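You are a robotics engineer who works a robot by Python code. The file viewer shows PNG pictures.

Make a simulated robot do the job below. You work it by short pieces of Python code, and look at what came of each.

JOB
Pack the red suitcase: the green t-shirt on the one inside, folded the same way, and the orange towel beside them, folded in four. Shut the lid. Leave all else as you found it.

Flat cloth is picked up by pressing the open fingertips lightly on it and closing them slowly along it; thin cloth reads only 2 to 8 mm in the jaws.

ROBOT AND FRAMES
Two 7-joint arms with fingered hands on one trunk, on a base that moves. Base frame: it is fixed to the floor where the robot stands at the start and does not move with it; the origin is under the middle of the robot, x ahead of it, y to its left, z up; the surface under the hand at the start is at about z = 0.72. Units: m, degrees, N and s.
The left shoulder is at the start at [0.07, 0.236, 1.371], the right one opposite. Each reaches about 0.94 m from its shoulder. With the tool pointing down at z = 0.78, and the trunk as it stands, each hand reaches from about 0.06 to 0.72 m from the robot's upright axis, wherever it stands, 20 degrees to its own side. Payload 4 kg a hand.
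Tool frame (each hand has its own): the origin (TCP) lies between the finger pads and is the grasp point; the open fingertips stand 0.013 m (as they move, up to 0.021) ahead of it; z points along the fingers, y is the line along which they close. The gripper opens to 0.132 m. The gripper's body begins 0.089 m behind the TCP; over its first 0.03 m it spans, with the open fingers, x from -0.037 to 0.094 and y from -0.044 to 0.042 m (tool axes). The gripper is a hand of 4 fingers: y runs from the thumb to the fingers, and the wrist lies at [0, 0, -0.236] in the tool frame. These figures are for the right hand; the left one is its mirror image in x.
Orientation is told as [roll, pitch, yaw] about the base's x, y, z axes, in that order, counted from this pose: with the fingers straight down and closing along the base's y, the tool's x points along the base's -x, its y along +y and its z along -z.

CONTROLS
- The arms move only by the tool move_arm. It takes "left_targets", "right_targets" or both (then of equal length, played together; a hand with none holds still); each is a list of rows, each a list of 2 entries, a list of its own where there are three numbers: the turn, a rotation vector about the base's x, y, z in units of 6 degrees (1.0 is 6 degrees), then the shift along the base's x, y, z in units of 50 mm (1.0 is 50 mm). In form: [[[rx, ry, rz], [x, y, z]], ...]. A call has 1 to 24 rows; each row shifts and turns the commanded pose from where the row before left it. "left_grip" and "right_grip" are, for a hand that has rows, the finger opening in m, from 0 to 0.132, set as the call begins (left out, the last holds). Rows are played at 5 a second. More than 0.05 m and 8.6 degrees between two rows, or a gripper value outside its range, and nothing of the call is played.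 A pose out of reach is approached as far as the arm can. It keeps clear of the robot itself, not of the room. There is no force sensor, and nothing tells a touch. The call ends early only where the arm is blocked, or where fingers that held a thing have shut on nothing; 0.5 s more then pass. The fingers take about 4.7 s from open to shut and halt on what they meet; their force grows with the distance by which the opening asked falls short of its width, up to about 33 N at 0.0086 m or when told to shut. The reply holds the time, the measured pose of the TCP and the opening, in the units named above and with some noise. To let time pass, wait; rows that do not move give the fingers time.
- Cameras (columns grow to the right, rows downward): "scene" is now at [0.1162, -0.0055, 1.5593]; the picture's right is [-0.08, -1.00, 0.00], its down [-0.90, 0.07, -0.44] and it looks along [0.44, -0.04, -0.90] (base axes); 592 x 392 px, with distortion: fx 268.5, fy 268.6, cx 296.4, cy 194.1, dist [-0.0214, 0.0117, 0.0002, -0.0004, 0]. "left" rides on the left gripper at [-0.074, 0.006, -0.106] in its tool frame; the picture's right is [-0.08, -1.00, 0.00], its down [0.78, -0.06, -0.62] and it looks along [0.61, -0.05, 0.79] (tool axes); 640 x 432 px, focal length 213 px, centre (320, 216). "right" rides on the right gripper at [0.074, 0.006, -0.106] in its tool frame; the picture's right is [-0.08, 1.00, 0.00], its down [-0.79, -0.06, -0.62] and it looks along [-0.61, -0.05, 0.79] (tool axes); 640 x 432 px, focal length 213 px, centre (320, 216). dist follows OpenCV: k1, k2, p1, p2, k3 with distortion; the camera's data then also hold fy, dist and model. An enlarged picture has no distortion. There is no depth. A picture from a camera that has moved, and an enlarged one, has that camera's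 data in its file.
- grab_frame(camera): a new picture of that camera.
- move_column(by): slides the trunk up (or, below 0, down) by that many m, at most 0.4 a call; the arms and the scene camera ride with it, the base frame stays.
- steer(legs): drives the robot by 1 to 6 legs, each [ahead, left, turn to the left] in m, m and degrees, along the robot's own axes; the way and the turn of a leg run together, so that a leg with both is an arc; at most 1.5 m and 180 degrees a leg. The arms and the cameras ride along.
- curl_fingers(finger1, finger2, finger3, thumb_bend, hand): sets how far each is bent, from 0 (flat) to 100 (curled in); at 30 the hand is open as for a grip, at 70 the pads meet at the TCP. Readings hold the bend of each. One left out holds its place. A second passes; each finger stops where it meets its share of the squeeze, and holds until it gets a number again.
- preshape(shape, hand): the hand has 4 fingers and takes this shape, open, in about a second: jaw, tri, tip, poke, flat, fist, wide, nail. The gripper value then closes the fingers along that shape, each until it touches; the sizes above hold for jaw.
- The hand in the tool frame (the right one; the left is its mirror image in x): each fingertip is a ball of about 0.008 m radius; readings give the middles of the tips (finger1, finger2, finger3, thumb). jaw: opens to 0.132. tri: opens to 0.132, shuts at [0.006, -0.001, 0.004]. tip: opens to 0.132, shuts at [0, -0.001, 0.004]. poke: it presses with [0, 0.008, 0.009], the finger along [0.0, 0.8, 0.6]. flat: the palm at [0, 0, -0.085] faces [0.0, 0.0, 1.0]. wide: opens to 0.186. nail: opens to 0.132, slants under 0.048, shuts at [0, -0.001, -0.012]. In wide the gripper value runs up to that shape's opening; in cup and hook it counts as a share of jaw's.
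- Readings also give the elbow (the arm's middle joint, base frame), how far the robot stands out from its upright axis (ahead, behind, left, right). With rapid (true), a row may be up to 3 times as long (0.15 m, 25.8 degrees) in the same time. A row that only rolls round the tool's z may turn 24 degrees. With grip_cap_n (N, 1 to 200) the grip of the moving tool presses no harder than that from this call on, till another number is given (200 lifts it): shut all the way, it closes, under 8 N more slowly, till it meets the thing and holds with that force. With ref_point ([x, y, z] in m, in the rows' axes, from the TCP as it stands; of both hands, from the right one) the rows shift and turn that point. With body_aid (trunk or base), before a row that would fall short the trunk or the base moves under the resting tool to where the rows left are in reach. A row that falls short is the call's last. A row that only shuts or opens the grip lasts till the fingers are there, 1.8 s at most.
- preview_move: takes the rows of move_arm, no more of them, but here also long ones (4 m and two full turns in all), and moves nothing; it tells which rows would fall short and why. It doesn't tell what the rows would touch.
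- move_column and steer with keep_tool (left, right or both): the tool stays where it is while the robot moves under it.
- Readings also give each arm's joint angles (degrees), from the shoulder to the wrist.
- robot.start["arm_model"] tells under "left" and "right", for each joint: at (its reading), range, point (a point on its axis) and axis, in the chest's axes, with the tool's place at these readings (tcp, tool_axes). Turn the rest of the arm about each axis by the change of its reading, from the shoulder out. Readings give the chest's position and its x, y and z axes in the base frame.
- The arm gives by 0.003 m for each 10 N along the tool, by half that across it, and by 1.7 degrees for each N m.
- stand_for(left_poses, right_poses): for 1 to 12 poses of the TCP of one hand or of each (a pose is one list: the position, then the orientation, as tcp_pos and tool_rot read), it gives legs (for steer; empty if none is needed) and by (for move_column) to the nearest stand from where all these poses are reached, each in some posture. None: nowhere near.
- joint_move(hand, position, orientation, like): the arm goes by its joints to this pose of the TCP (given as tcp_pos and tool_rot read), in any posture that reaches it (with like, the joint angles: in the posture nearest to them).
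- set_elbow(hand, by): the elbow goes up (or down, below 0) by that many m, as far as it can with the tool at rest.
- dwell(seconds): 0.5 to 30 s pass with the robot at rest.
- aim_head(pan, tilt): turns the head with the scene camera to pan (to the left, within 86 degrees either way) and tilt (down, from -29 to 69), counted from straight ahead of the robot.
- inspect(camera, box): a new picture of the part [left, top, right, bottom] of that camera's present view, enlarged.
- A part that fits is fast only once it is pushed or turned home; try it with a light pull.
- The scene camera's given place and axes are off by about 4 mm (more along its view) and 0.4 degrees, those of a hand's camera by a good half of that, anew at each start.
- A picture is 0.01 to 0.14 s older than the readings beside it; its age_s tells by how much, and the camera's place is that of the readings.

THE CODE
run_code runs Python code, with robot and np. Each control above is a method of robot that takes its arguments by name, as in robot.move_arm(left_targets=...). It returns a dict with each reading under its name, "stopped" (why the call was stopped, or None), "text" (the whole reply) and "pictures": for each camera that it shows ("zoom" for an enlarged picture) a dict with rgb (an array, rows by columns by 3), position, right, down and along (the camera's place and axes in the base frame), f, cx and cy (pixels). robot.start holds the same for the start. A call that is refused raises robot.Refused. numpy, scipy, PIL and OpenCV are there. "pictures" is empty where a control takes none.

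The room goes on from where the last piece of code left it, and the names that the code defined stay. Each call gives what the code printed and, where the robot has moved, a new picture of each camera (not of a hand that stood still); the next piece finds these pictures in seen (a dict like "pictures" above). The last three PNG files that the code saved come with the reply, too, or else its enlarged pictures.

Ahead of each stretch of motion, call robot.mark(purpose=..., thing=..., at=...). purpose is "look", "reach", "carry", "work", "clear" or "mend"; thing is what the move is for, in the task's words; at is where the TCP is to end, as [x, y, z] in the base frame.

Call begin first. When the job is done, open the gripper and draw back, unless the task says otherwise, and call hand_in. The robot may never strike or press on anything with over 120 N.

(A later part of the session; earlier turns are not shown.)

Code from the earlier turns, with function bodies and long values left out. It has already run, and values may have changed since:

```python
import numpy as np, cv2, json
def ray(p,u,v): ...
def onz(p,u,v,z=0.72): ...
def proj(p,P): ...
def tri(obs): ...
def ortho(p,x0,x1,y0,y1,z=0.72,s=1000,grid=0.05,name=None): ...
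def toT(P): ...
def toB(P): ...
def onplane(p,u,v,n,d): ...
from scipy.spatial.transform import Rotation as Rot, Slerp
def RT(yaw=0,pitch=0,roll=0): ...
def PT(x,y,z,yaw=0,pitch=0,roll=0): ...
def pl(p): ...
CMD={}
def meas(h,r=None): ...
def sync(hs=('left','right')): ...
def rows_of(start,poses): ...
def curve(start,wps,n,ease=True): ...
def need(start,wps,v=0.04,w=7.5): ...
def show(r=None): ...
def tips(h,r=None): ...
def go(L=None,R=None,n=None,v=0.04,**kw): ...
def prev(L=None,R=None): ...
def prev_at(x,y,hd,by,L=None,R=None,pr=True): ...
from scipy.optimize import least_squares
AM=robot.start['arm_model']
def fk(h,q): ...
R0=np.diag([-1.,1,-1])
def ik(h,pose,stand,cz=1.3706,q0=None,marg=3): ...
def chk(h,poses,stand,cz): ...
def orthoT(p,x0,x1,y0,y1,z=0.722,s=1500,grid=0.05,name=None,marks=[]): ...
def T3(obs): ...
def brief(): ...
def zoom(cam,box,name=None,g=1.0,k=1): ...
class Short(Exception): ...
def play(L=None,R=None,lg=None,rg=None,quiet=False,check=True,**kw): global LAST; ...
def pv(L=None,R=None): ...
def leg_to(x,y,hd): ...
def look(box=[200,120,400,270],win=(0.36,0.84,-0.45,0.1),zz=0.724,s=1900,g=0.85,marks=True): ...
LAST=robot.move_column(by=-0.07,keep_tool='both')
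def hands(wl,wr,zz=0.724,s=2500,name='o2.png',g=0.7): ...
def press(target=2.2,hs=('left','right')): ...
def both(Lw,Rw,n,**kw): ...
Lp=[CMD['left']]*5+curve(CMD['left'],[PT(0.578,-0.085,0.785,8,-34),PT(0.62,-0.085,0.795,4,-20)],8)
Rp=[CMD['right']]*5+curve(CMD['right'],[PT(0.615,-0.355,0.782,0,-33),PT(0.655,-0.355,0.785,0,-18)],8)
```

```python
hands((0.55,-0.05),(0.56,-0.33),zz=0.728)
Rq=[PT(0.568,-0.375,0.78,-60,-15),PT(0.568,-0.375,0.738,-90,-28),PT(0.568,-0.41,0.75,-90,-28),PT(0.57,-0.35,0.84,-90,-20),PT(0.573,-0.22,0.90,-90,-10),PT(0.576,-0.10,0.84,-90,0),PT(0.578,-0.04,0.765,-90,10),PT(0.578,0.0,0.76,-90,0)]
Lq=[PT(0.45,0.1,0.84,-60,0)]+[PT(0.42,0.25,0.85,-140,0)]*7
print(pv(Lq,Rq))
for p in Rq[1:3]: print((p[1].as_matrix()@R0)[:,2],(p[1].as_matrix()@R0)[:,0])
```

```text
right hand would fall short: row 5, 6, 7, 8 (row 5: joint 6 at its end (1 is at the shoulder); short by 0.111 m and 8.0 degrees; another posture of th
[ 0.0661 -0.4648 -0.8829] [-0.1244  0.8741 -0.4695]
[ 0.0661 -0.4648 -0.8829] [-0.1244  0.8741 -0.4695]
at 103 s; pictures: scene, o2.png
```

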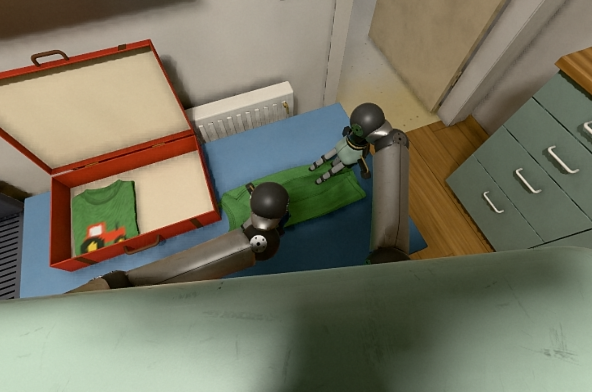

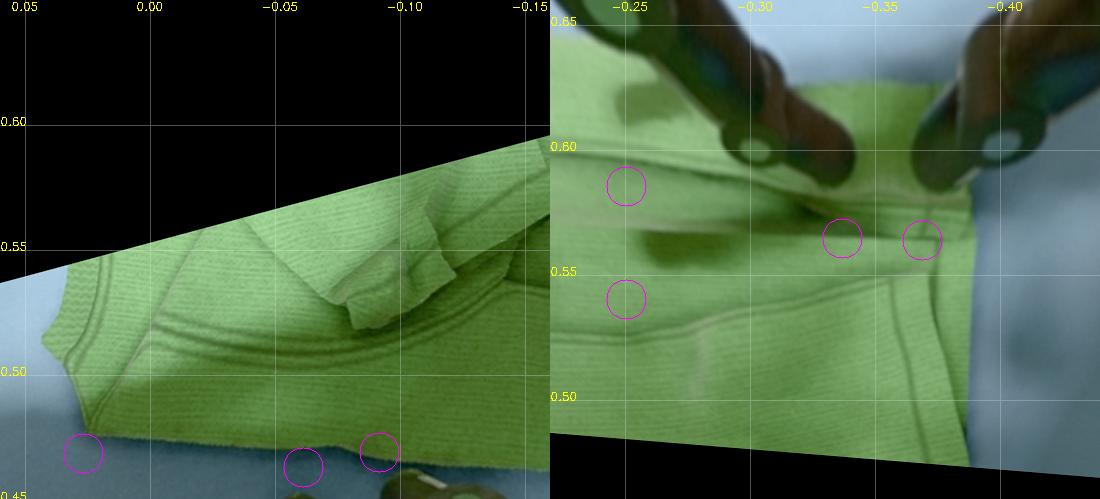

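```python
Rq=[PT(0.568,-0.37,0.78,-50,12),PT(0.568,-0.366,0.74,-90,27),PT(0.568,-0.40,0.75,-90,27),PT(0.57,-0.34,0.83,-90,22),PT(0.573,-0.22,0.885,-90,12),PT(0.576,-0.11,0.84,-90,0),PT(0.578,-0.04,0.765,-90,-10),PT(0.578,0.0,0.76,-90,0)]
Lq=[PT(0.45,0.1,0.84,-60,0)]+[PT(0.42,0.25,0.85,-140,0)]*7
bx,by_,bh=LAST['robot x, y, heading']
for by in (0.05,0.08,0.11): prev_at(bx,by_,bh,by,Lq,Rq)
print('carry')
Lq=[PT(0.45,0.1,0.84,-60,0),PT(0.42,0.25,0.85,-140,0),PT(0.55,-0.17,0.80,-180,0),PT(0.555,-0.18,0.738,-180,0),PT(0.56,-0.1,0.88,-180,0),PT(0.57,0.0,1.02,-150,0,20),PT(0.7,0.3,1.04,-100,0,30),PT(0.76,0.375,0.97,-90,0,30),PT(0.68,0.375,0.87,-90,0,20),PT(0.61,0.375,0.78,-90,0,0)]
for by in (0.05,0.08,0.11,0.16): prev_at(bx,by_,bh,by,Lq,None)
print((Lq[7][1].as_matrix()@R0)[:,2])
```

```text
(0.105, 0.004, -8.2, 0.05) right hand would fall short: row 7, 8 (row 7: the arm would meet the robot's body; short by 0.103 m and 10.0 degrees; another posture of the arm reaches the last pose; wi
(0.105, 0.004, -8.2, 0.08) right hand would fall short: row 6, 7, 8 (row 6: the arm would meet the robot's body; short by 0.02 m and 2.0 degrees; the last pose is in reach with the trunk moved by -
(0.105, 0.004, -8.2, 0.11) right hand would fall short: row 6, 7, 8 (row 6: the arm would meet the robot's body; short by 0.068 m and 7.0 degrees; the last pose is in reach with the trunk moved by 
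carry
(0.105, 0.004, -8.2, 0.05) left hand would fall short: row 4, 6, 7 (row 4: the arm would meet the robot's body; short by 0.062 m and 0.0 degrees; another posture of the arm reaches the last pose; w
(0.105, 0.004, -8.2, 0.08) left hand would fall short: row 3, 4, 5, 6, 7 (row 3: the arm would meet the robot's body; short by 0.009 m and 1.0 degrees; another posture of the arm reaches the last p
(0.105, 0.004, -8.2, 0.11) left hand would fall short: row 3 (row 3: the arm would meet the robot's body; short by 0.012 m and 1.0 degrees; another posture of the arm reaches the last pose; with bo
(0.105, 0.004, -8.2, 0.16) left hand would fall short: row 2, 3, 6 (row 2: the arm would meet the robot's body; short by 0.038 m and 20.0 degrees; another posture of the arm reaches the last pose; 
[ 0.495   0.0705 -0.866 ]
at 103 s; pictures: scene
```

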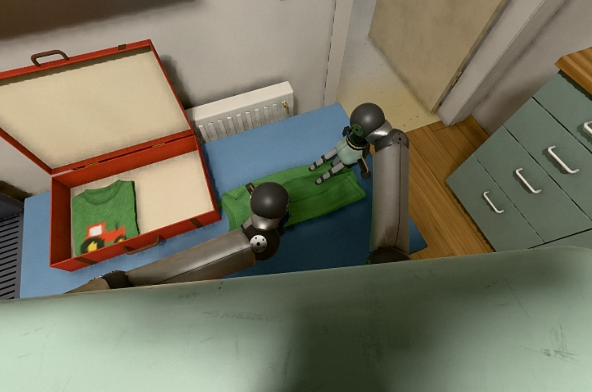

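```python
def short(t): 
    import re
    return 'ok' if 'every row' in t else ' ; '.join(m[:110] for m in t.split(' | ')).replace('hand would fall short: ','').replace('(1 is at the shoulder)','')
for hd in (-8.2,0,6):
  for by in (0.04,0.08):
    for pe in (15,0,-12):
        Rq=[PT(0.568,-0.37,0.78,-50,12),PT(0.568,-0.366,0.74,-90,27),PT(0.568,-0.39,0.75,-90,27),PT(0.57,-0.33,0.83,-90,25),PT(0.573,-0.22,0.875,-90,20),PT(0.576,-0.12,0.83,-90,(20+pe)/2),PT(0.578,-0.06,0.765,-90,pe),PT(0.578,0.005,0.76,-90,20)]
        print(hd,by,pe,short(prev_at(bx,by_,hd,by,None,Rq,pr=False)))
for hd in (-8.2,-14):
  for by in (0.04,0.08):
    for pe in (0,15):
        Lq=[PT(0.5,0.05,0.82,-80,0),PT(0.55,-0.1,0.80,-180,0,pe),PT(0.555,-0.17,0.738,-180,0,pe),PT(0.56,-0.1,0.86,-180,0,pe)]
        print('L',hd,by,pe,short(prev_at(bx,by_,hd,by,Lq,None,pr=False)))
print((Lq[2][1].as_matrix()@R0)[:,2])
```

```text
-8.2 0.04 15 right row 5, 6, 7, 8 (row 5: the arm would meet the robot's body; short by 0.047 m and 
-8.2 0.04 0 right row 5, 6, 7, 8 (row 5: the arm would meet the robot's body; short by 0.047 m and 
-8.2 0.04 -12 right row 5, 6, 7, 8 (row 5: the arm would meet the robot's body; short by 0.047 m and 
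-8.2 0.08 15 right row 6, 7, 8 (row 6: the arm would meet the robot's body; short by 0.073 m and 2.0
-8.2 0.08 0 right row 6, 7, 8 (row 6: the arm would meet the robot's body; short by 0.07 m and 6.0 
-8.2 0.08 -12 right row 6, 7, 8 (row 6: the arm would meet the robot's body; short by 0.047 m and 7.0
0 0.04 15 right row 5, 6, 7, 8 (row 5: the arm would meet the robot's body; short by 0.098 m and 
0 0.04 0 right row 5, 7, 8 (row 5: the arm would meet the robot's body; short by 0.098 m and 4.0
0 0.04 -12 right row 5, 7, 8 (row 5: the arm would meet the robot's body; short by 0.098 m and 4.0
0 0.08 15 right row 6, 7, 8 (row 6: the arm would meet the robot's body; short by 0.037 m and 1.0
0 0.08 0 right row 7, 8 (row 7: the arm would meet the robot's body; short by 0.089 m and 10.0 d
0 0.08 -12 right row 7 (row 7: the arm would meet the other arm; short by 0.066 m and 12.0 degrees
6 0.04 15 right row 4, 5, 6, 7, 8 (row 4: joint 6 at its end ; short by 0.0
6 0.04 0 right row 4, 5, 6, 7, 8 (row 4: joint 6 at its end ; short by 0.0
6 0.04 -12 right row 4, 5, 6, 7, 8 (row 4: joint 6 at its end ; short by 0.0
6 0.08 15 right row 6, 7, 8 (row 6: the arm would meet the robot's body; short by 0.012 m and 0.0
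6 0.08 0 right row 7 (row 7: the arm would meet the other arm; short by 0.01 m and 1.0 degrees; 
6 0.08 -12 right row 7 (row 7: the arm would meet the other arm; short by 0.028 m and 5.0 degrees;
L -8.2 0.04 0 left row 3 (row 3: the arm would meet the robot's body; short by 0.015 m and 0.0 degree
L -8.2 0.04 15 left row 3, 4 (row 3: the arm would meet the robot's body; short by 0.094 m and 0.0 deg
L -8.2 0.08 0 ok
L -8.2 0.08 15 left row 2, 3, 4 (row 2: the arm would meet the robot's body; short by 0.031 m and 20.0
L -14 0.04 0 ok
L -14 0.04 15 left row 3, 4 (row 3: the arm would meet the robot's body; short by 0.082 m and 0.0 deg
L -14 0.08 0 ok
L -14 0.08 15 left row 2, 3, 4 (row 2: the arm would meet the robot's body; short by 0.031 m and 20.0
[ 0.0365 -0.2562 -0.9659]
at 103 s; pictures: scene
```

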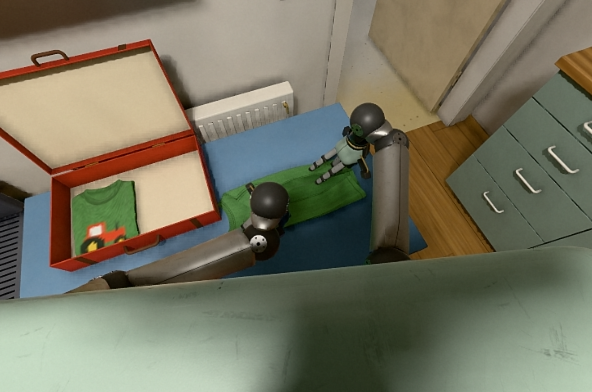

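```python
def ik2(h,pose,stand,cz,q0=None,marg=4,q2min=2,pref=None):
    x,y,hd=stand; Q=Rot.from_euler('z',-hd,degrees=True)
    p=Q.apply(pose[0]-np.array([x,y,0]))-np.array([0.0036,0,cz]); M=(Q*pose[1]).as_matrix()@R0
    rg=np.array(AM[h]['range']); lo=rg[:,0]+marg; hi=rg[:,1]-marg; lo[3]=15; lo[1]=q2min
    q0=np.clip(np.array(q0,float),lo+.1,hi-.1)
    def f(q):
        a,B,_=fk(h,q)
        return np.r_[(a-p)*1000,np.degrees(Rot.from_matrix(B@M.T).as_rotvec())*3,(q-q0)*0.003]
    s=least_squares(f,q0,bounds=(lo,hi),max_nfev=80)
    e=f(s.x); return s.x,np.linalg.norm(e[:3]),np.linalg.norm(e[3:6])/3
def chk2(h,poses,stand,cz,q,**k):
    for p in poses:
        q,e,a=ik2(h,p,stand,cz,q,**k); print('  ',toT(p[0]),q.round(0),round(e,1),round(a,1),'elbow',fk(h,q)[2][3].round(2))
Rq=[PT(0.568,-0.366,0.74,-90,27),PT(0.568,-0.39,0.75,-90,27),PT(0.57,-0.33,0.83,-90,25),PT(0.573,-0.22,0.875,-90,20),PT(0.576,-0.12,0.83,-90,12),PT(0.578,-0.06,0.765,-90,5),PT(0.578,0.005,0.76,-90,20)]
for hd,cz in [(-8.2,1.36),(6,1.36)]:
    print(hd,cz); chk2('right',Rq,(bx,by_,hd),cz,[15,20,-30,85,-20,-90,0])
print(LAST['left_joint angles'],LAST['left_elbow'],LAST['right_elbow'])
```

```text
-8.2 1.36
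   [ 0.568 -0.366  0.74 ] [ 32.   4.  30.  37. -61. -81.  18.] 0.0 0.0 elbow [ 0.27 -0.27 -0.28]
   [ 0.568 -0.39   0.75 ] [ 34.   6.  31.  35. -61. -83.  17.] 0.0 0.0 elbow [ 0.28 -0.29 -0.27]
   [ 0.57 -0.33  0.83] [ 44.   2.  38.  27. -80. -97.  39.] 22.9 8.1 elbow [ 0.32 -0.27 -0.23]
   [ 0.573 -0.22   0.875] [ 52.   2.   4.  15. -80. -67.  54.] 73.5 12.6 elbow [ 0.36 -0.25 -0.19]
   [ 0.576 -0.12   0.83 ] [ 50.  10. -67.  71. -80. -31. 121.] 0.0 0.0 elbow [ 0.34 -0.27 -0.21]
   [ 0.578 -0.06   0.765] [ 51.   2. -84.  62. -65. -31. 122.] 6.9 4.0 elbow [ 0.34 -0.22 -0.21]
   [0.578 0.005 0.76 ] [ 51.   2. -87.  61. -54. -17. 119.] 7.7 3.8 elbow [ 0.34 -0.22 -0.22]
6 1.36
   [ 0.568 -0.366  0.74 ] [ 25.   2.  60.  54. -69. -96.  15.] 0.0 0.0 elbow [ 0.23 -0.27 -0.31]
   [ 0.568 -0.39   0.75 ] [ 27.   4.  63.  52. -70. -99.  13.] 0.0 0.0 elbow [ 0.24 -0.29 -0.3 ]
   [ 0.57 -0.33  0.83] [  36.    2.   66.   46.  -80. -111.   28.] 53.3 6.1 elbow [ 0.28 -0.28 -0.27]
   [ 0.573 -0.22   0.875] [  49.    5.   48.   15.  -80. -111.   52.] 64.9 24.2 elbow [ 0.34 -0.29 -0.21]
   [ 0.576 -0.12   0.83 ] [ 50.   2. -11.  15. -80. -61.  74.] 67.3 19.7 elbow [ 0.35 -0.24 -0.2 ]
   [ 0.578 -0.06   0.765] [ 31.   8. -42.  68. -80. -60. 113.] 0.0 0.0 elbow [ 0.26 -0.26 -0.29]
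   [0.578 0.005 0.76 ] [ 27.   7. -41.  68. -68. -47. 102.] 0.0 0.0 elbow [ 0.25 -0.26 -0.3 ]
[18.0, 19.1, -73.2, 111.7, 56.7, -107.3, 133.7] [0.3328, 0.2941, 0.9718] [0.2559, -0.209, 0.9628]
at 103 s; pictures: none, as the robot has not moved
```

```python
Lq=[PT(0.45,0.1,0.84,-60,0)]+[PT(0.45,0.25,0.86,-140,0)]*8
for hd in (-8.2,0,8):
  for by in (0.06,0.09):
    for pe in (0,-12):
        Rq=[PT(0.568,-0.37,0.78,-50,10),PT(0.568,-0.366,0.74,-90,20),PT(0.568,-0.39,0.75,-90,18),PT(0.57,-0.33,0.83,-90,5),PT(0.573,-0.22,0.87,-90,-3),PT(0.576,-0.12,0.83,-90,(-3+pe)/2),PT(0.578,-0.06,0.765,-90,pe),PT(0.578,-0.09,0.77,-90,0),PT(0.578,0.005,0.76,-90,0)]
        print(hd,by,pe,short(prev_at(bx,by_,hd,by,Lq,Rq,pr=False)))
for hd,cz in [(-8.2,1.36),(6,1.36)]:
    print(hd,cz); chk2('right',Rq[1:],(bx,by_,hd),cz,[15,20,-30,85,-20,-90,0],q2min=-4)
```

```text
-8.2 0.06 0 right row 7, 8, 9 (row 7: the arm would meet the robot's body; short by 0.089 m and 2.0
-8.2 0.06 -12 right row 7, 8, 9 (row 7: the arm would meet the robot's body; short by 0.067 m and 3.0
-8.2 0.09 0 right row 6, 7, 8, 9 (row 6: the arm would meet the robot's body; short by 0.021 m and 
-8.2 0.09 -12 right row 7, 8, 9 (row 7: the arm would meet the robot's body; short by 0.084 m and 4.0
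0 0.06 0 right row 7, 9 (row 7: the arm would meet the robot's body; short by 0.008 m and 0.0 de
0 0.06 -12 right row 9 (row 9: the arm would meet the robot's body; short by 0.072 m and 0.0 degre
0 0.09 0 right row 7 (row 7: the arm would meet the robot's body; short by 0.011 m and 0.0 degre
0 0.09 -12 right row 9 (row 9: the arm would meet the robot's body; short by 0.072 m and 0.0 degre
8 0.06 0 ok
8 0.06 -12 ok
8 0.09 0 right row 9 (row 9: the arm would meet the robot's body; short by 0.006 m and 0.0 degre
8 0.09 -12 right row 9 (row 9: the arm would meet the robot's body; short by 0.003 m and 0.0 degre
-8.2 1.36
   [ 0.568 -0.366  0.74 ] [ 26.  -1.  27.  52. -51. -86.  12.] 0.0 0.0 elbow [ 0.25 -0.24 -0.3 ]
   [ 0.568 -0.39   0.75 ] [ 27.  -0.  27.  53. -52. -88.  12.] 0.0 0.0 elbow [ 0.25 -0.25 -0.3 ]
   [ 0.57 -0.33  0.83] [ 22.  -4.  11.  73. -80. -95.  55.] 19.1 5.4 elbow [ 0.23 -0.22 -0.31]
   [ 0.573 -0.22   0.87 ] [  14.   -4.  -22.   92.   -4. -107.   10.] 0.0 0.0 elbow [ 0.18 -0.2  -0.33]
   [ 0.576 -0.12   0.83 ] [  20.   -4.  -50.   81.   29. -102.    4.] 3.9 1.6 elbow [ 0.21 -0.19 -0.32]
   [ 0.578 -0.06   0.765] [ 21.  -4. -54.  72. -18. -86.  53.] 14.8 8.9 elbow [ 0.21 -0.19 -0.32]
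   [ 0.578 -0.09   0.77 ] [ 42.  -4. -60.  52. -76. -55. 109.] 0.0 0.0 elbow [ 0.31 -0.18 -0.24]
   [0.578 0.005 0.76 ] [ 45.  -4. -78.  60. -63. -42. 118.] 15.7 9.4 elbow [ 0.32 -0.18 -0.24]
6 1.36
   [ 0.568 -0.366  0.74 ] [ 19.  -4.  51.  69. -47. -96.  -0.] 0.0 0.0 elbow [ 0.2  -0.24 -0.32]
   [ 0.568 -0.39   0.75 ] [ 20.  -2.  51.  70. -48. -97.  -1.] 0.0 0.0 elbow [ 0.2  -0.24 -0.32]
   [ 0.57 -0.33  0.83] [   6.   -4.   17.   98.   -3. -104.  -15.] 0.0 0.0 elbow [ 0.13 -0.22 -0.34]
   [ 0.573 -0.22   0.87 ] [   5.    1.   -9.  105.   -3. -110.    9.] 0.0 0.0 elbow [ 0.13 -0.24 -0.34]
   [ 0.576 -0.12   0.83 ] [  10.    2.  -29.   93.    0. -105.   26.] 0.0 0.0 elbow [ 0.16 -0.23 -0.34]
   [ 0.578 -0.06   0.765] [ 17.  -2. -41.  75.   3. -96.  34.] 0.0 0.0 elbow [ 0.19 -0.21 -0.32]
   [ 0.578 -0.09   0.77 ] [  8.  -3. -23.  84.  -2. -93.  22.] 0.0 0.0 elbow [ 0.14 -0.2  -0.34]
   [0.578 0.005 0.76 ] [ 30.  -4. -39.  58. -72. -73. 105.] 0.0 0.0 elbow [ 0.26 -0.19 -0.29]
at 103 s; pictures: scene
```

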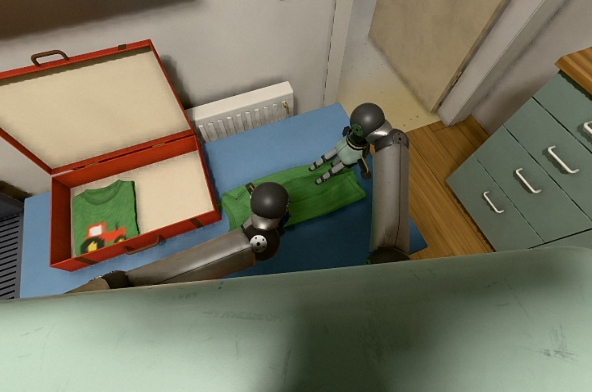

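```python
robot.mark(purpose='reach',thing='green t-shirt, hem',at=[float(v) for v in toB([0.568,-0.366,0.74])])
LAST=robot.move_column(by=0.06,keep_tool='right')
LAST=robot.steer(legs=[leg_to(0.10,-0.015,8.5)],keep_tool='right'); sync(); show()
both([PT(0.45,0.12,0.85,-30,0),PT(0.44,0.20,0.86,-85,0),PT(0.44,0.22,0.86,-140,0)],[PT(0.566,-0.357,0.783,-30,0),PT(0.568,-0.365,0.778,-65,10),PT(0.568,-0.367,0.762,-90,18,1.5)],26,rg=0.05)
hands(None,(0.56,-0.34),zz=0.728); z=look(box=[220,130,440,290])
```

```text
t 108.0 stopped None base [0.0971, -0.0191, 8.7] chest z 1.3501
  left T [0.46   0.0138 0.8385] rpy [-0.2 -8.3 27.4] err mm [0. 0. 0.] w 0.014 bend [2.0, 66.0, 1.0, 66.0] q [17.8, 19.1, -72.9, 111.8, 56.1, -107.3, 134.0]
  right T [ 0.5663 -0.3499  0.7778] rpy [-0.  -6.   0.4] err mm [0. 0. 0.] w 0.014 bend [2.0, 66.0, 1.0, 66.0] q [3.2, -2.8, 26.8, 94.8, -53.9, -91.4, -62.7]
t 114.5 stopped None base [0.0971, -0.0191, 8.7] chest z 1.35
  left T [0.4402 0.2196 0.8594] rpy [  -0.2   -0.2 -139.8] err mm [ 0.3 -0.4 -0.6] w 0.014 bend [2.0, 66.0, 1.0, 66.0] q [-14.8, 15.8, -13.7, 125.7, 33.5, -110.7, -64.6]
  right T [ 0.5679 -0.3668  0.7617] rpy [  1.3  17.9 -90. ] err mm [-0.1  0.2 -0.3] w 0.0493 bend [2.0, 55.0, 1.0, 55.0] q [14.2, -10.1, 44.6, 85.1, -15.7, -99.7, -24.6]
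at 115 s; pictures: scene, right, left, o2.png, o1.png
```

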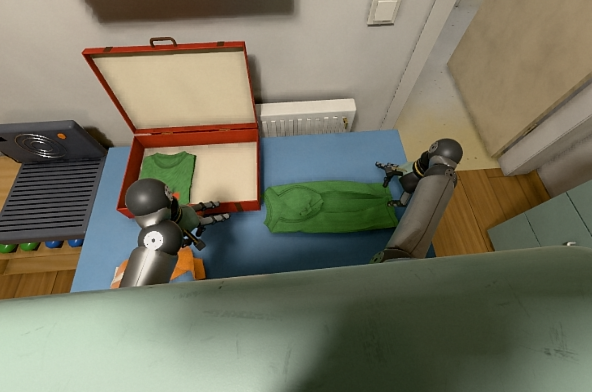

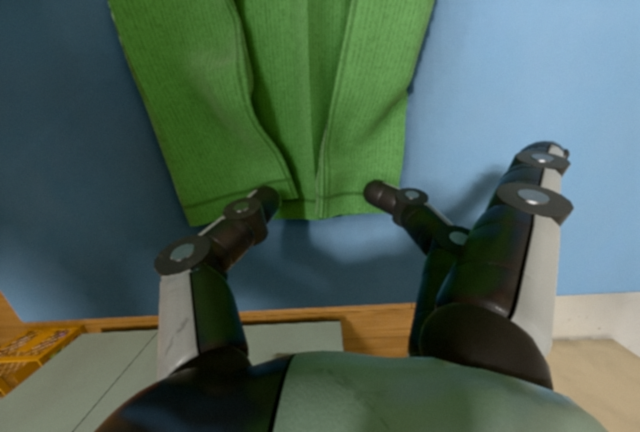

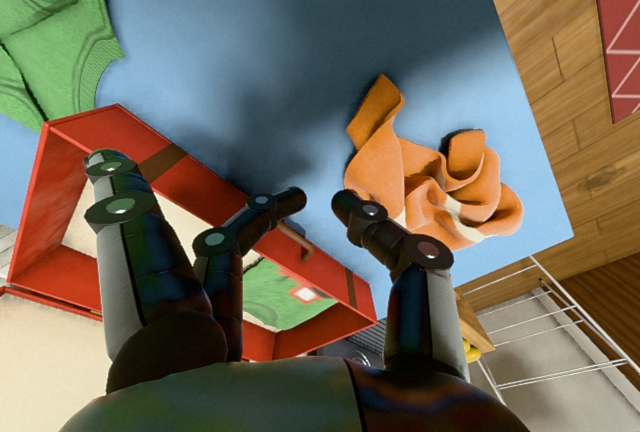

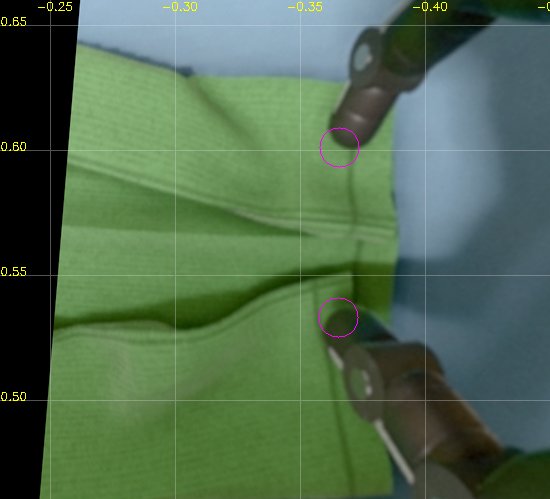

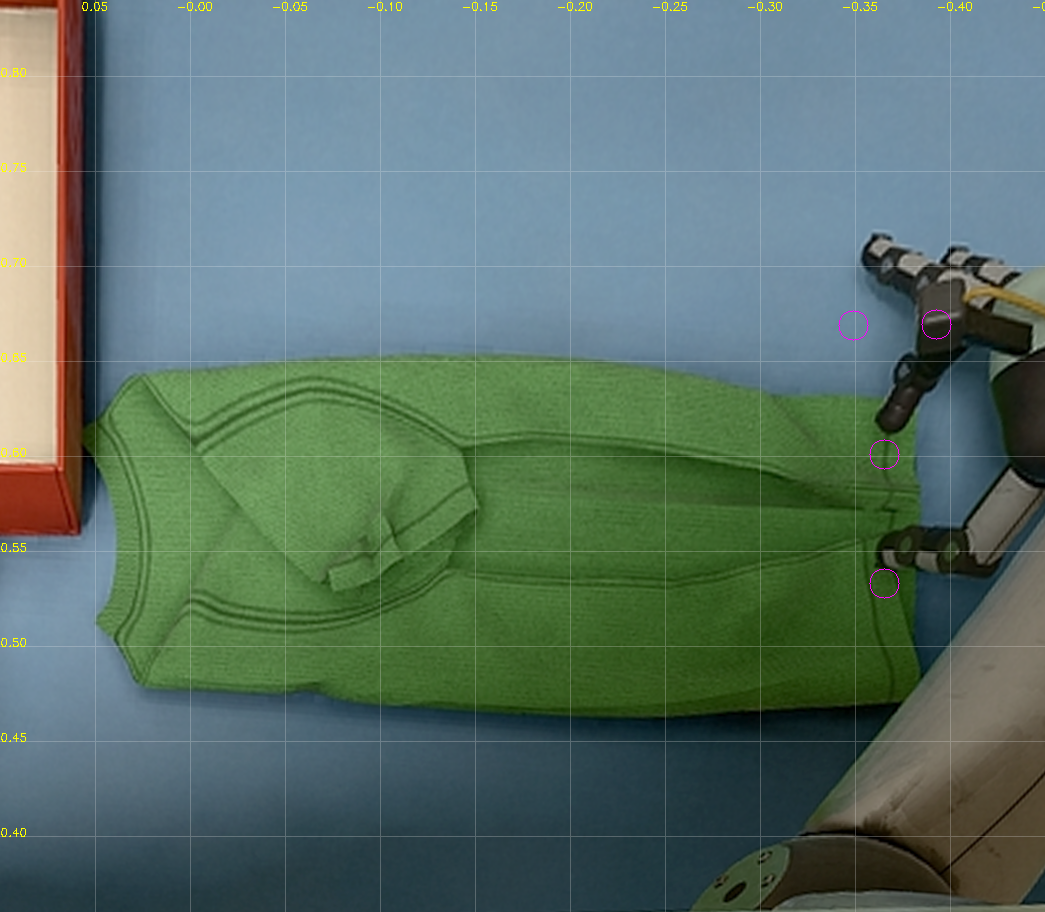

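```python
go(R=[PT(0.562,-0.367,0.748,-90,18,1.5),PT(0.562,-0.367,0.738,-90,18,1.5)],rg=0.043,n=4,quiet=True); brief()
press(2.8,('right',))
robot.mark(purpose='work',thing='green t-shirt: fold the hem up to the collar',at=[float(v) for v in toB([0.565,-0.04,0.765])])
play(None,[CMD['right']]*9,rg=0.0,grip_cap_n=12,quiet=True); brief()
zoom('right',[200,100,460,270],'b.png',0.65,1.6);
```

```text
115.8  | l cmd z 0.8600 dz 0.1 tipz [-10.    4.4 -12.1   3.4] tipy [ 99.4  13.9 101.4 -17. ] w 0.0140 | r cmd z 0.7380 dz 1.7 tipz [-10.1   5.   -8.    2.6] tipy [100.4  27.8  98.  -29.6] w 0.0421
119.7  | l cmd z 0.8600 dz 0.1 tipz [-10.    4.4 -12.1   3.4] tipy [ 99.4  13.9 101.4 -17. ] w 0.0140 | r cmd z 0.7380 dz 2.0 tipz [3.  5.9 3.6 4.6] tipy [ 82.9   7.2  78.3 -12.8] w 0.0034
at 120 s; pictures: scene, right, b.png
```

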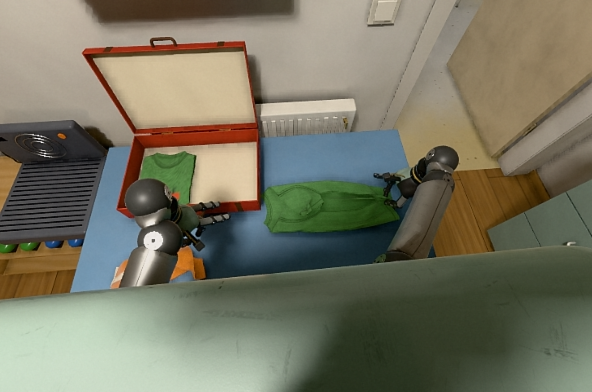

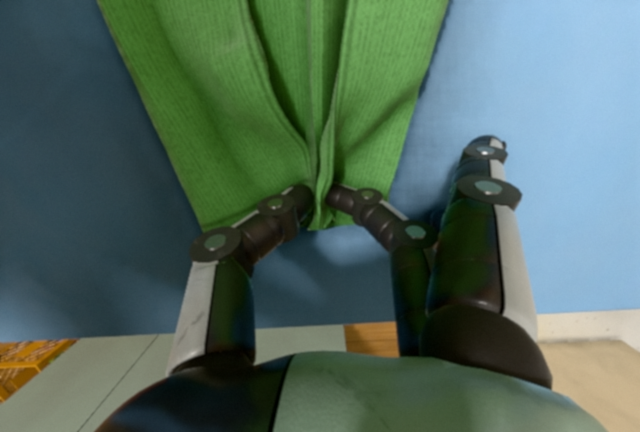

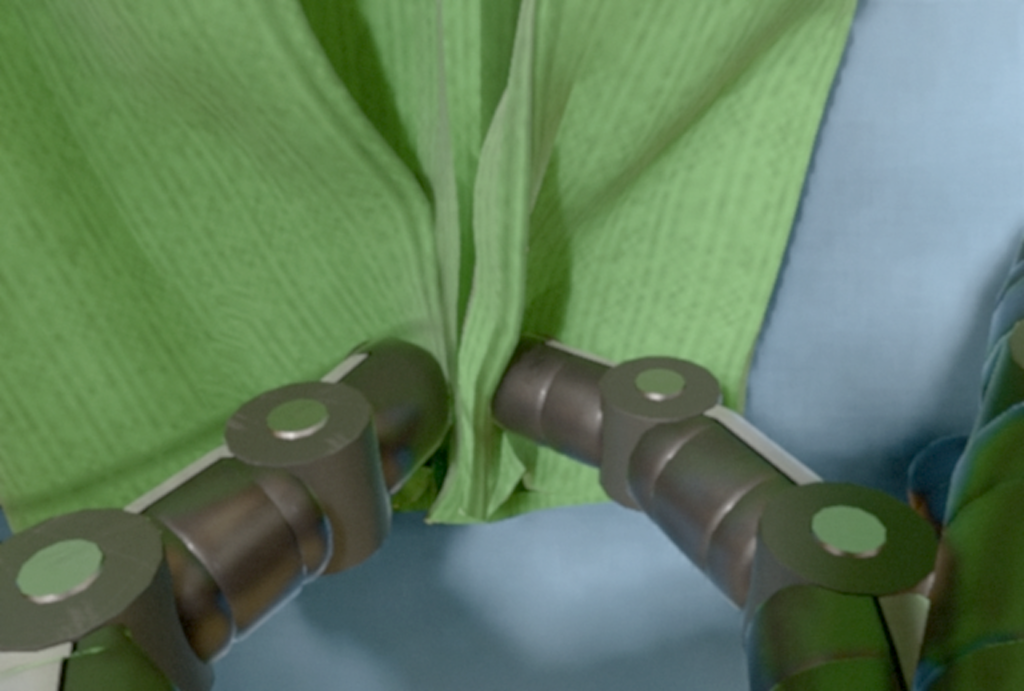

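```python
go(R=[PT(0.561,-0.380,0.745,-90,18,1),PT(0.560,-0.392,0.752,-90,17,0)],n=4,quiet=True)
go(R=[PT(0.561,-0.372,0.792,-90,12),PT(0.563,-0.32,0.842,-90,6),PT(0.566,-0.21,0.882,-90,-2)],n=13)
z=look(box=[220,130,440,290])
```

```text
t 128.2 stopped None base [0.0971, -0.0191, 8.7] chest z 1.3498
  left T [0.4406 0.2204 0.8595] rpy [  -0.1   -0.1 -140.1] err mm [ 0.5  0.5 -0.5] w 0.014 bend [2.0, 66.0, 1.0, 66.0] q [-15.0, 15.7, -13.6, 125.8, 33.5, -110.4, -65.0]
  right T [ 0.5662 -0.2096  0.882 ] rpy [ -0.2  -1.8 -90.2] err mm [0.2 0.5 0. ] w 0.0029 bend [18.0, 70.0, 26.0, 68.0] q [4.3, -4.0, -3.4, 108.6, -13.6, -113.9, 17.0]
at 129 s; pictures: scene, right, o1.png
```

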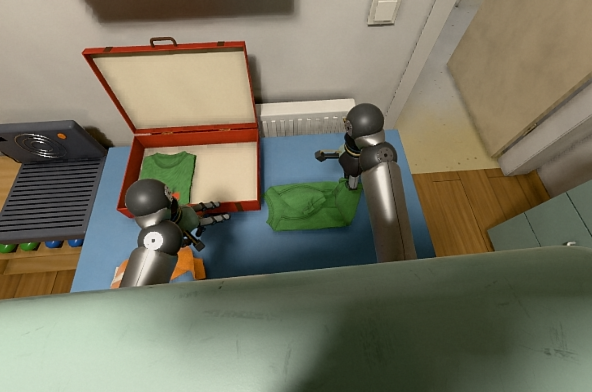

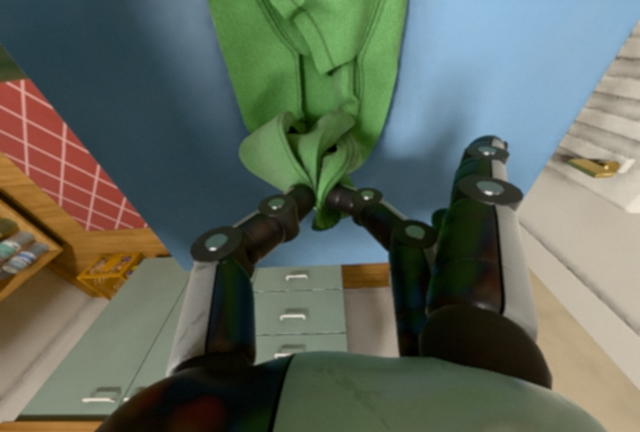

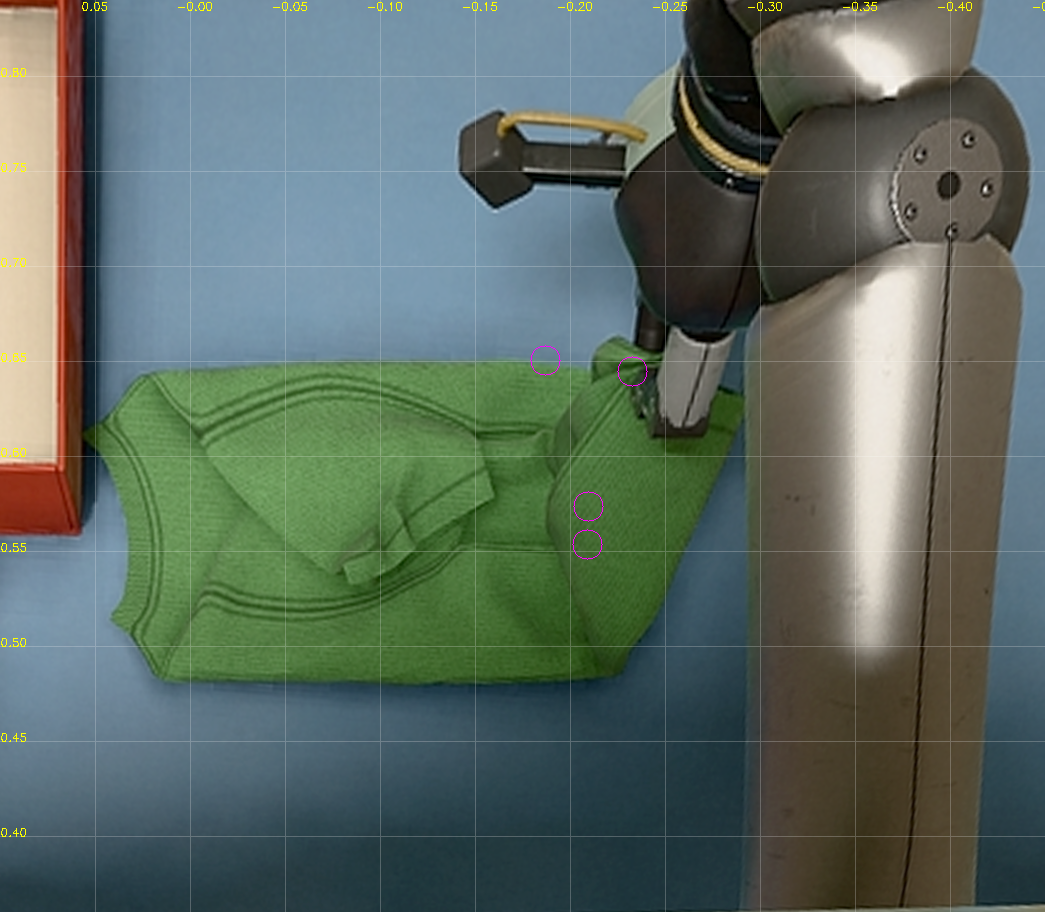

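```python
u,v=proj(seen['scene'],toB([0.605,0.045,0.725]))[0]
zc=zoom('scene',[int(u-24),int(v-18),int(u+24),int(v+18)],'c.png',0.55,2)
zl=zoom('left',[0,40,180,170],'a.png',0.7,1.6)
zr=zoom('right',[200,0,440,240],'b.png',0.7,1.6)
```

```text
at 130 s; pictures: c.png, a.png, b.png
```

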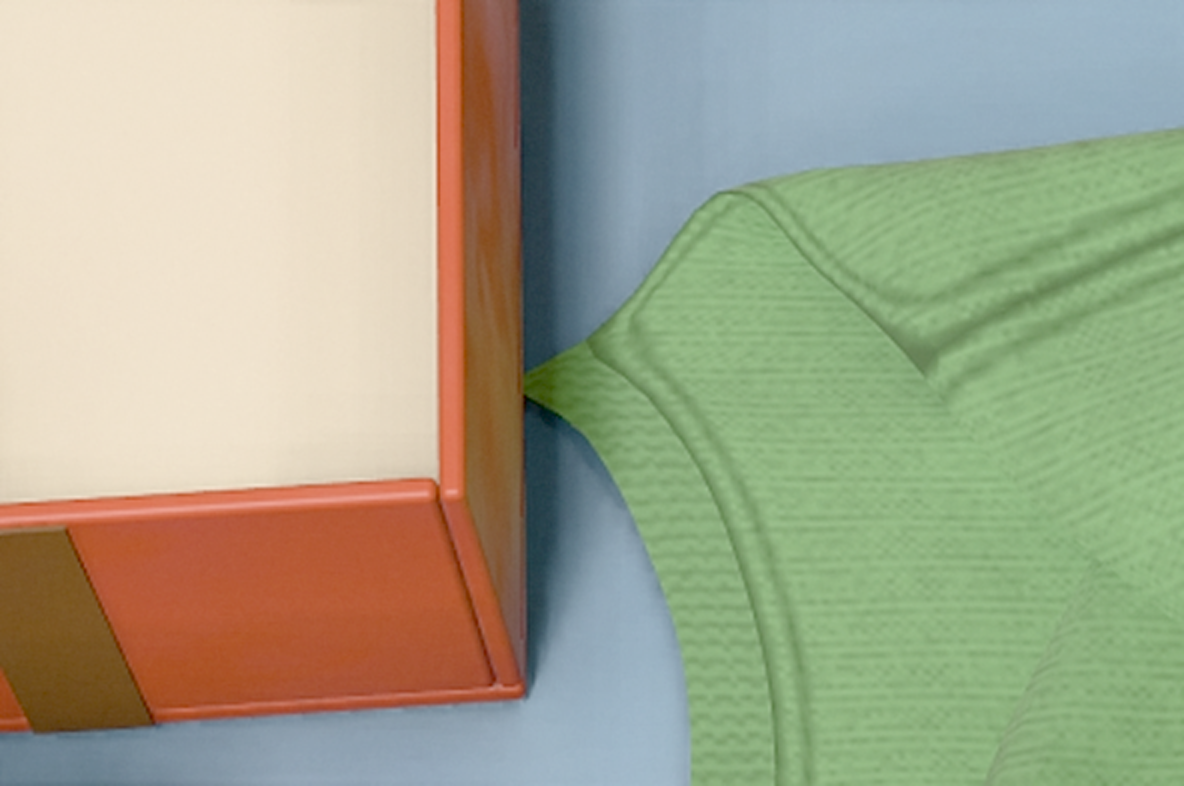

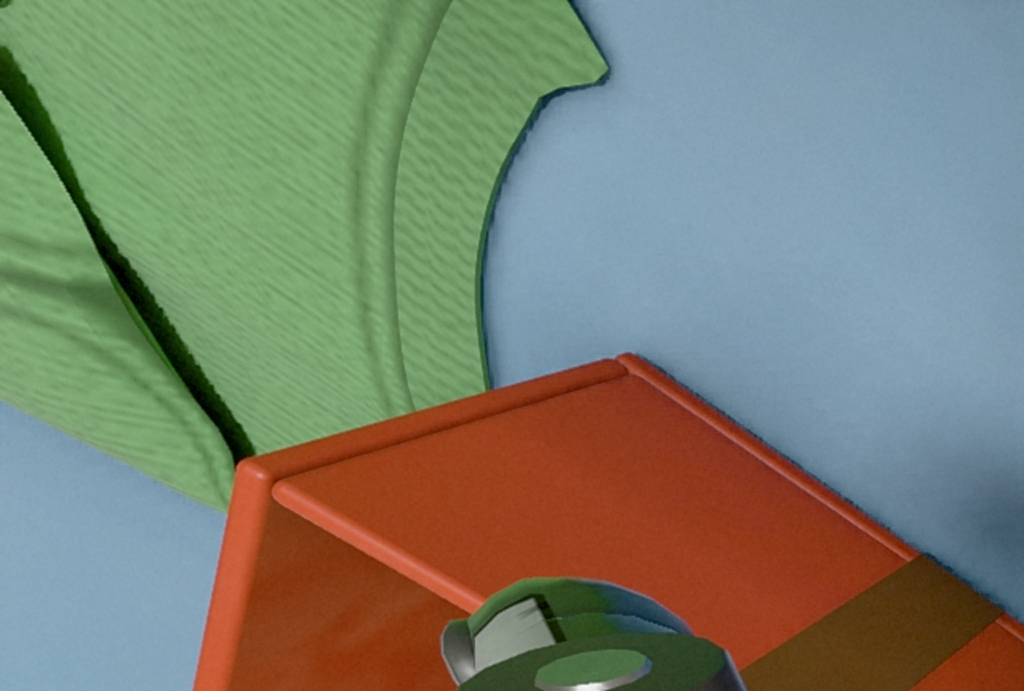

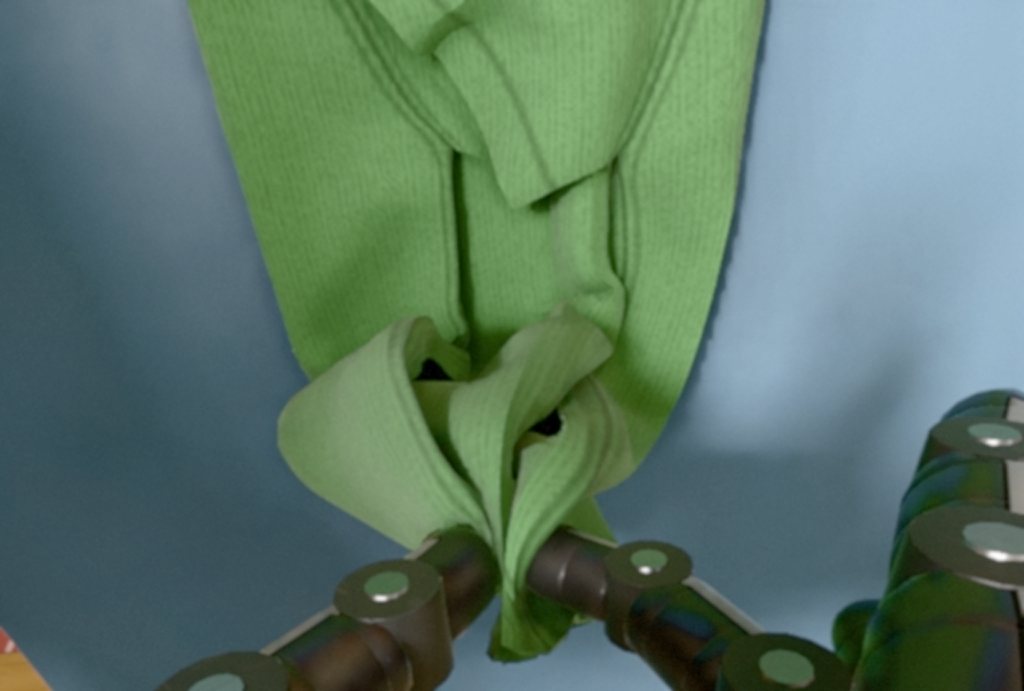

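```python
robot.mark(purpose='mend',thing='green t-shirt: collar tip caught under the suitcase, pull it free',at=[float(v) for v in toB([0.555,-0.425,0.762])])
go(R=[PT(0.562,-0.31,0.845,-90,4),PT(0.558,-0.375,0.79,-90,8),PT(0.555,-0.405,0.765,-90,10),PT(0.553,-0.425,0.760,-90,10)],n=16)
z=look(box=[220,130,440,290],win=(0.40,0.75,-0.48,0.1))
zc=zoom('scene',[int(u-24),int(v-18),int(u+24),int(v+18)],'c.png',0.55,1.2)
```

```text
t 133.3 stopped None base [0.0971, -0.0191, 8.7] chest z 1.3498
  left T [0.4404 0.2199 0.8596] rpy [  -0.1   -0.1 -140.1] err mm [ 0.4 -0.  -0.4] w 0.014 bend [2.0, 66.0, 1.0, 66.0] q [-15.0, 15.7, -13.6, 125.8, 33.5, -110.4, -65.0]
  right T [ 0.5533 -0.4254  0.7609] rpy [ -0.1   9.6 -90. ] err mm [ 0.3 -0.4  0.9] w 0.0029 bend [18.0, 70.0, 26.0, 68.0] q [10.6, -3.8, 39.8, 85.8, -15.2, -97.8, -22.6]
at 133 s; pictures: scene, right, o1.png, c.png
```

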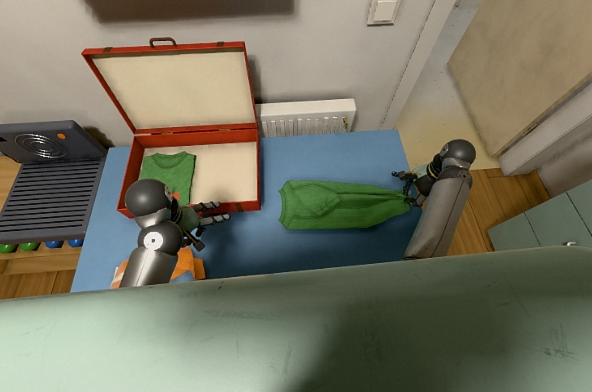

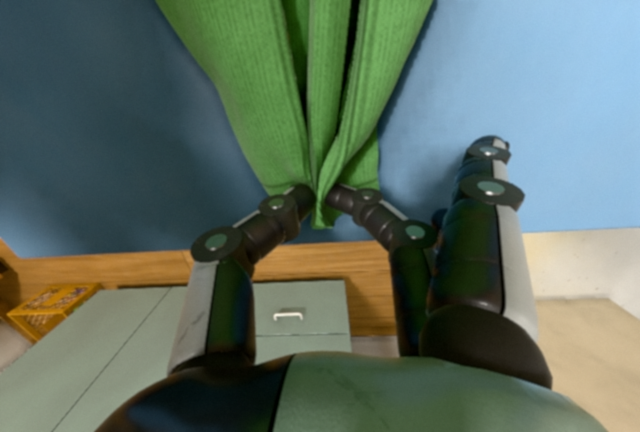

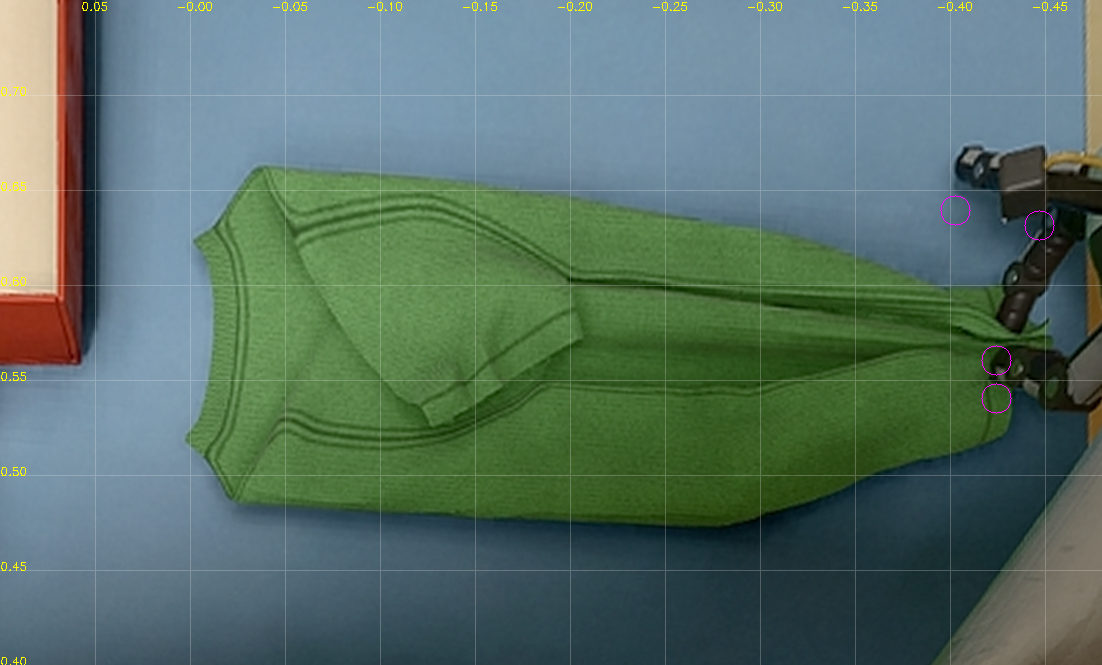

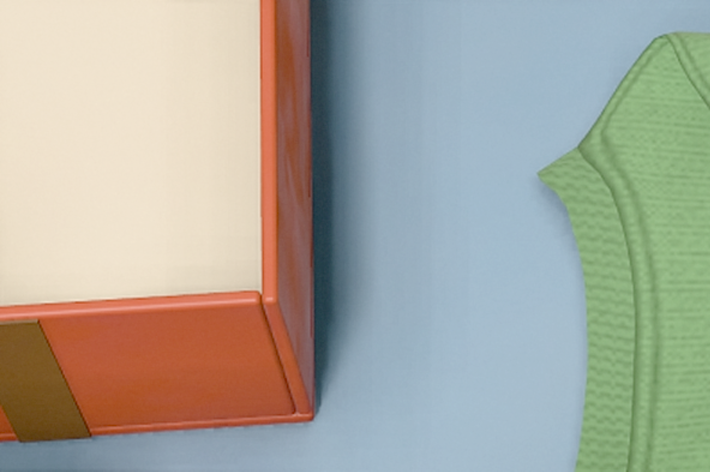

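```python
robot.mark(purpose='work',thing='green t-shirt: fold the hem up to the collar',at=[float(v) for v in toB([0.571,-0.075,0.772])])
go(R=[PT(0.554,-0.40,0.80,-90,8),PT(0.557,-0.345,0.845,-90,4),PT(0.562,-0.24,0.878,-90,-2),PT(0.567,-0.15,0.85,-90,-10),PT(0.570,-0.10,0.805,-90,-17),PT(0.571,-0.08,0.775,-90,-22)],n=22)
z=look(box=[220,130,440,290],win=(0.40,0.75,-0.48,0.1),zz=0.728)
```

```text
t 138.3 stopped None base [0.0971, -0.0191, 8.7] chest z 1.3505
  left T [0.4402 0.2204 0.8597] rpy [  -0.1   -0.1 -140.1] err mm [ 0.2  0.4 -0.3] w 0.014 bend [2.0, 66.0, 1.0, 66.0] q [-15.0, 15.7, -13.7, 125.8, 33.4, -110.4, -64.9]
  right T [ 0.5712 -0.079   0.775 ] rpy [ -0.1 -22.2 -89.9] err mm [0. 1. 0.] w 0.0027 bend [17.0, 70.0, 26.0, 68.0] q [20.7, -0.8, -43.8, 73.5, -12.1, -104.4, 53.0]
at 139 s; pictures: scene, right, o1.png
```

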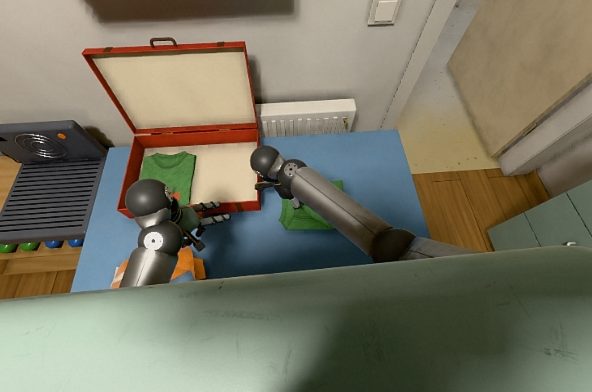

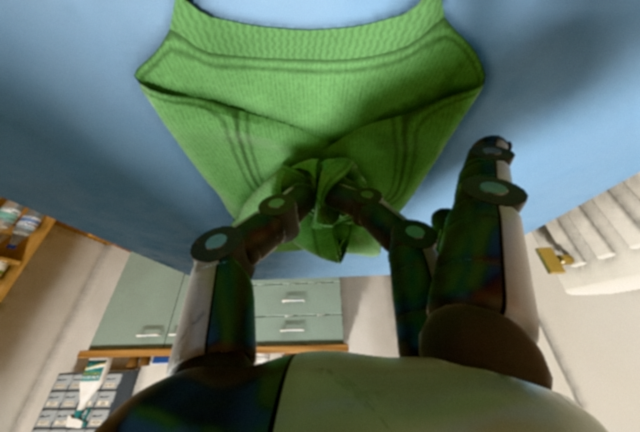

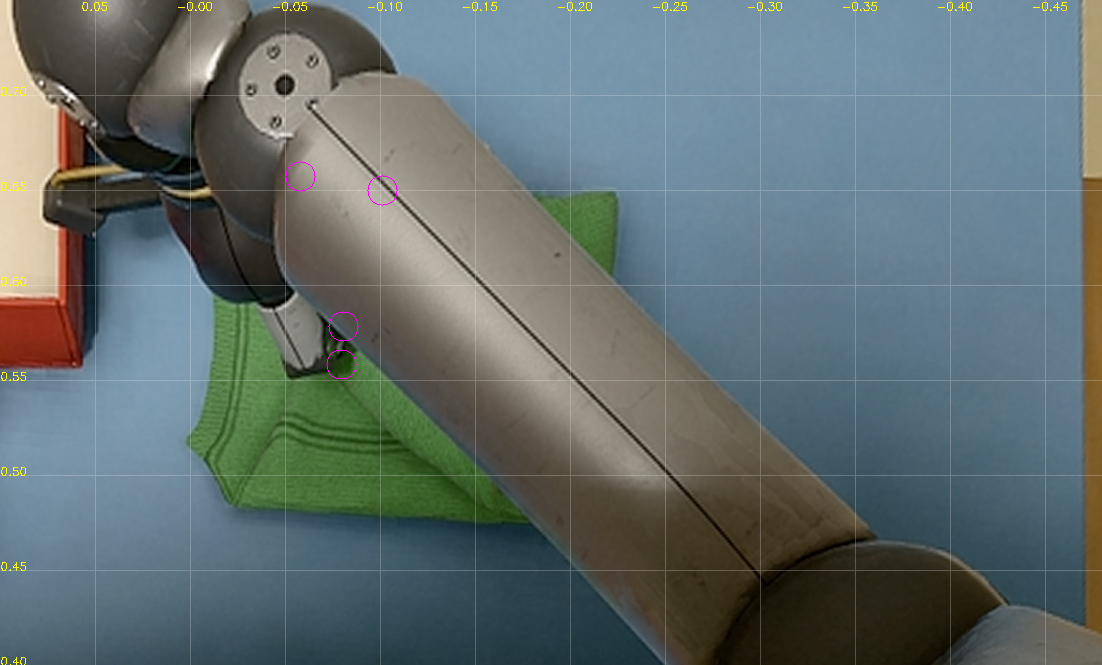

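```python
robot.mark(purpose='clear',thing='green t-shirt, hem',at=[float(v) for v in toB([0.571,-0.17,0.82])])
Rp=curve(CMD['right'],[PT(0.571,-0.076,0.769,-90,-22)],2); play(None,Rp,quiet=True)
Rp=[CMD['right']]*7+curve(CMD['right'],[PT(0.571,-0.08,0.80,-90,-16),PT(0.571,-0.12,0.825,-90,-8),PT(0.571,-0.19,0.825,-90,0)],10)
play(None,Rp,rg=0.06)
z=look(box=[250,150,400,250],win=(0.42,0.72,-0.3,0.08),zz=0.73,s=2800)
```

```text
t 145.7 stopped None base [0.0971, -0.0191, 8.7] chest z 1.3505
  left T [0.4403 0.2199 0.8594] rpy [  -0.1   -0.1 -140.1] err mm [ 0.3 -0.1 -0.6] w 0.014 bend [2.0, 66.0, 1.0, 66.0] q [-15.0, 15.7, -13.7, 125.8, 33.4, -110.4, -64.9]
  right T [ 0.5717 -0.1903  0.8254] rpy [  0.   -0.2 -90.1] err mm [ 0.7 -0.3  0.4] w 0.0599 bend [4.0, 52.0, 1.0, 52.0] q [3.2, -4.1, -4.0, 100.4, -16.4, -104.4, 20.9]
at 146 s; pictures: scene, right, o1.png
```

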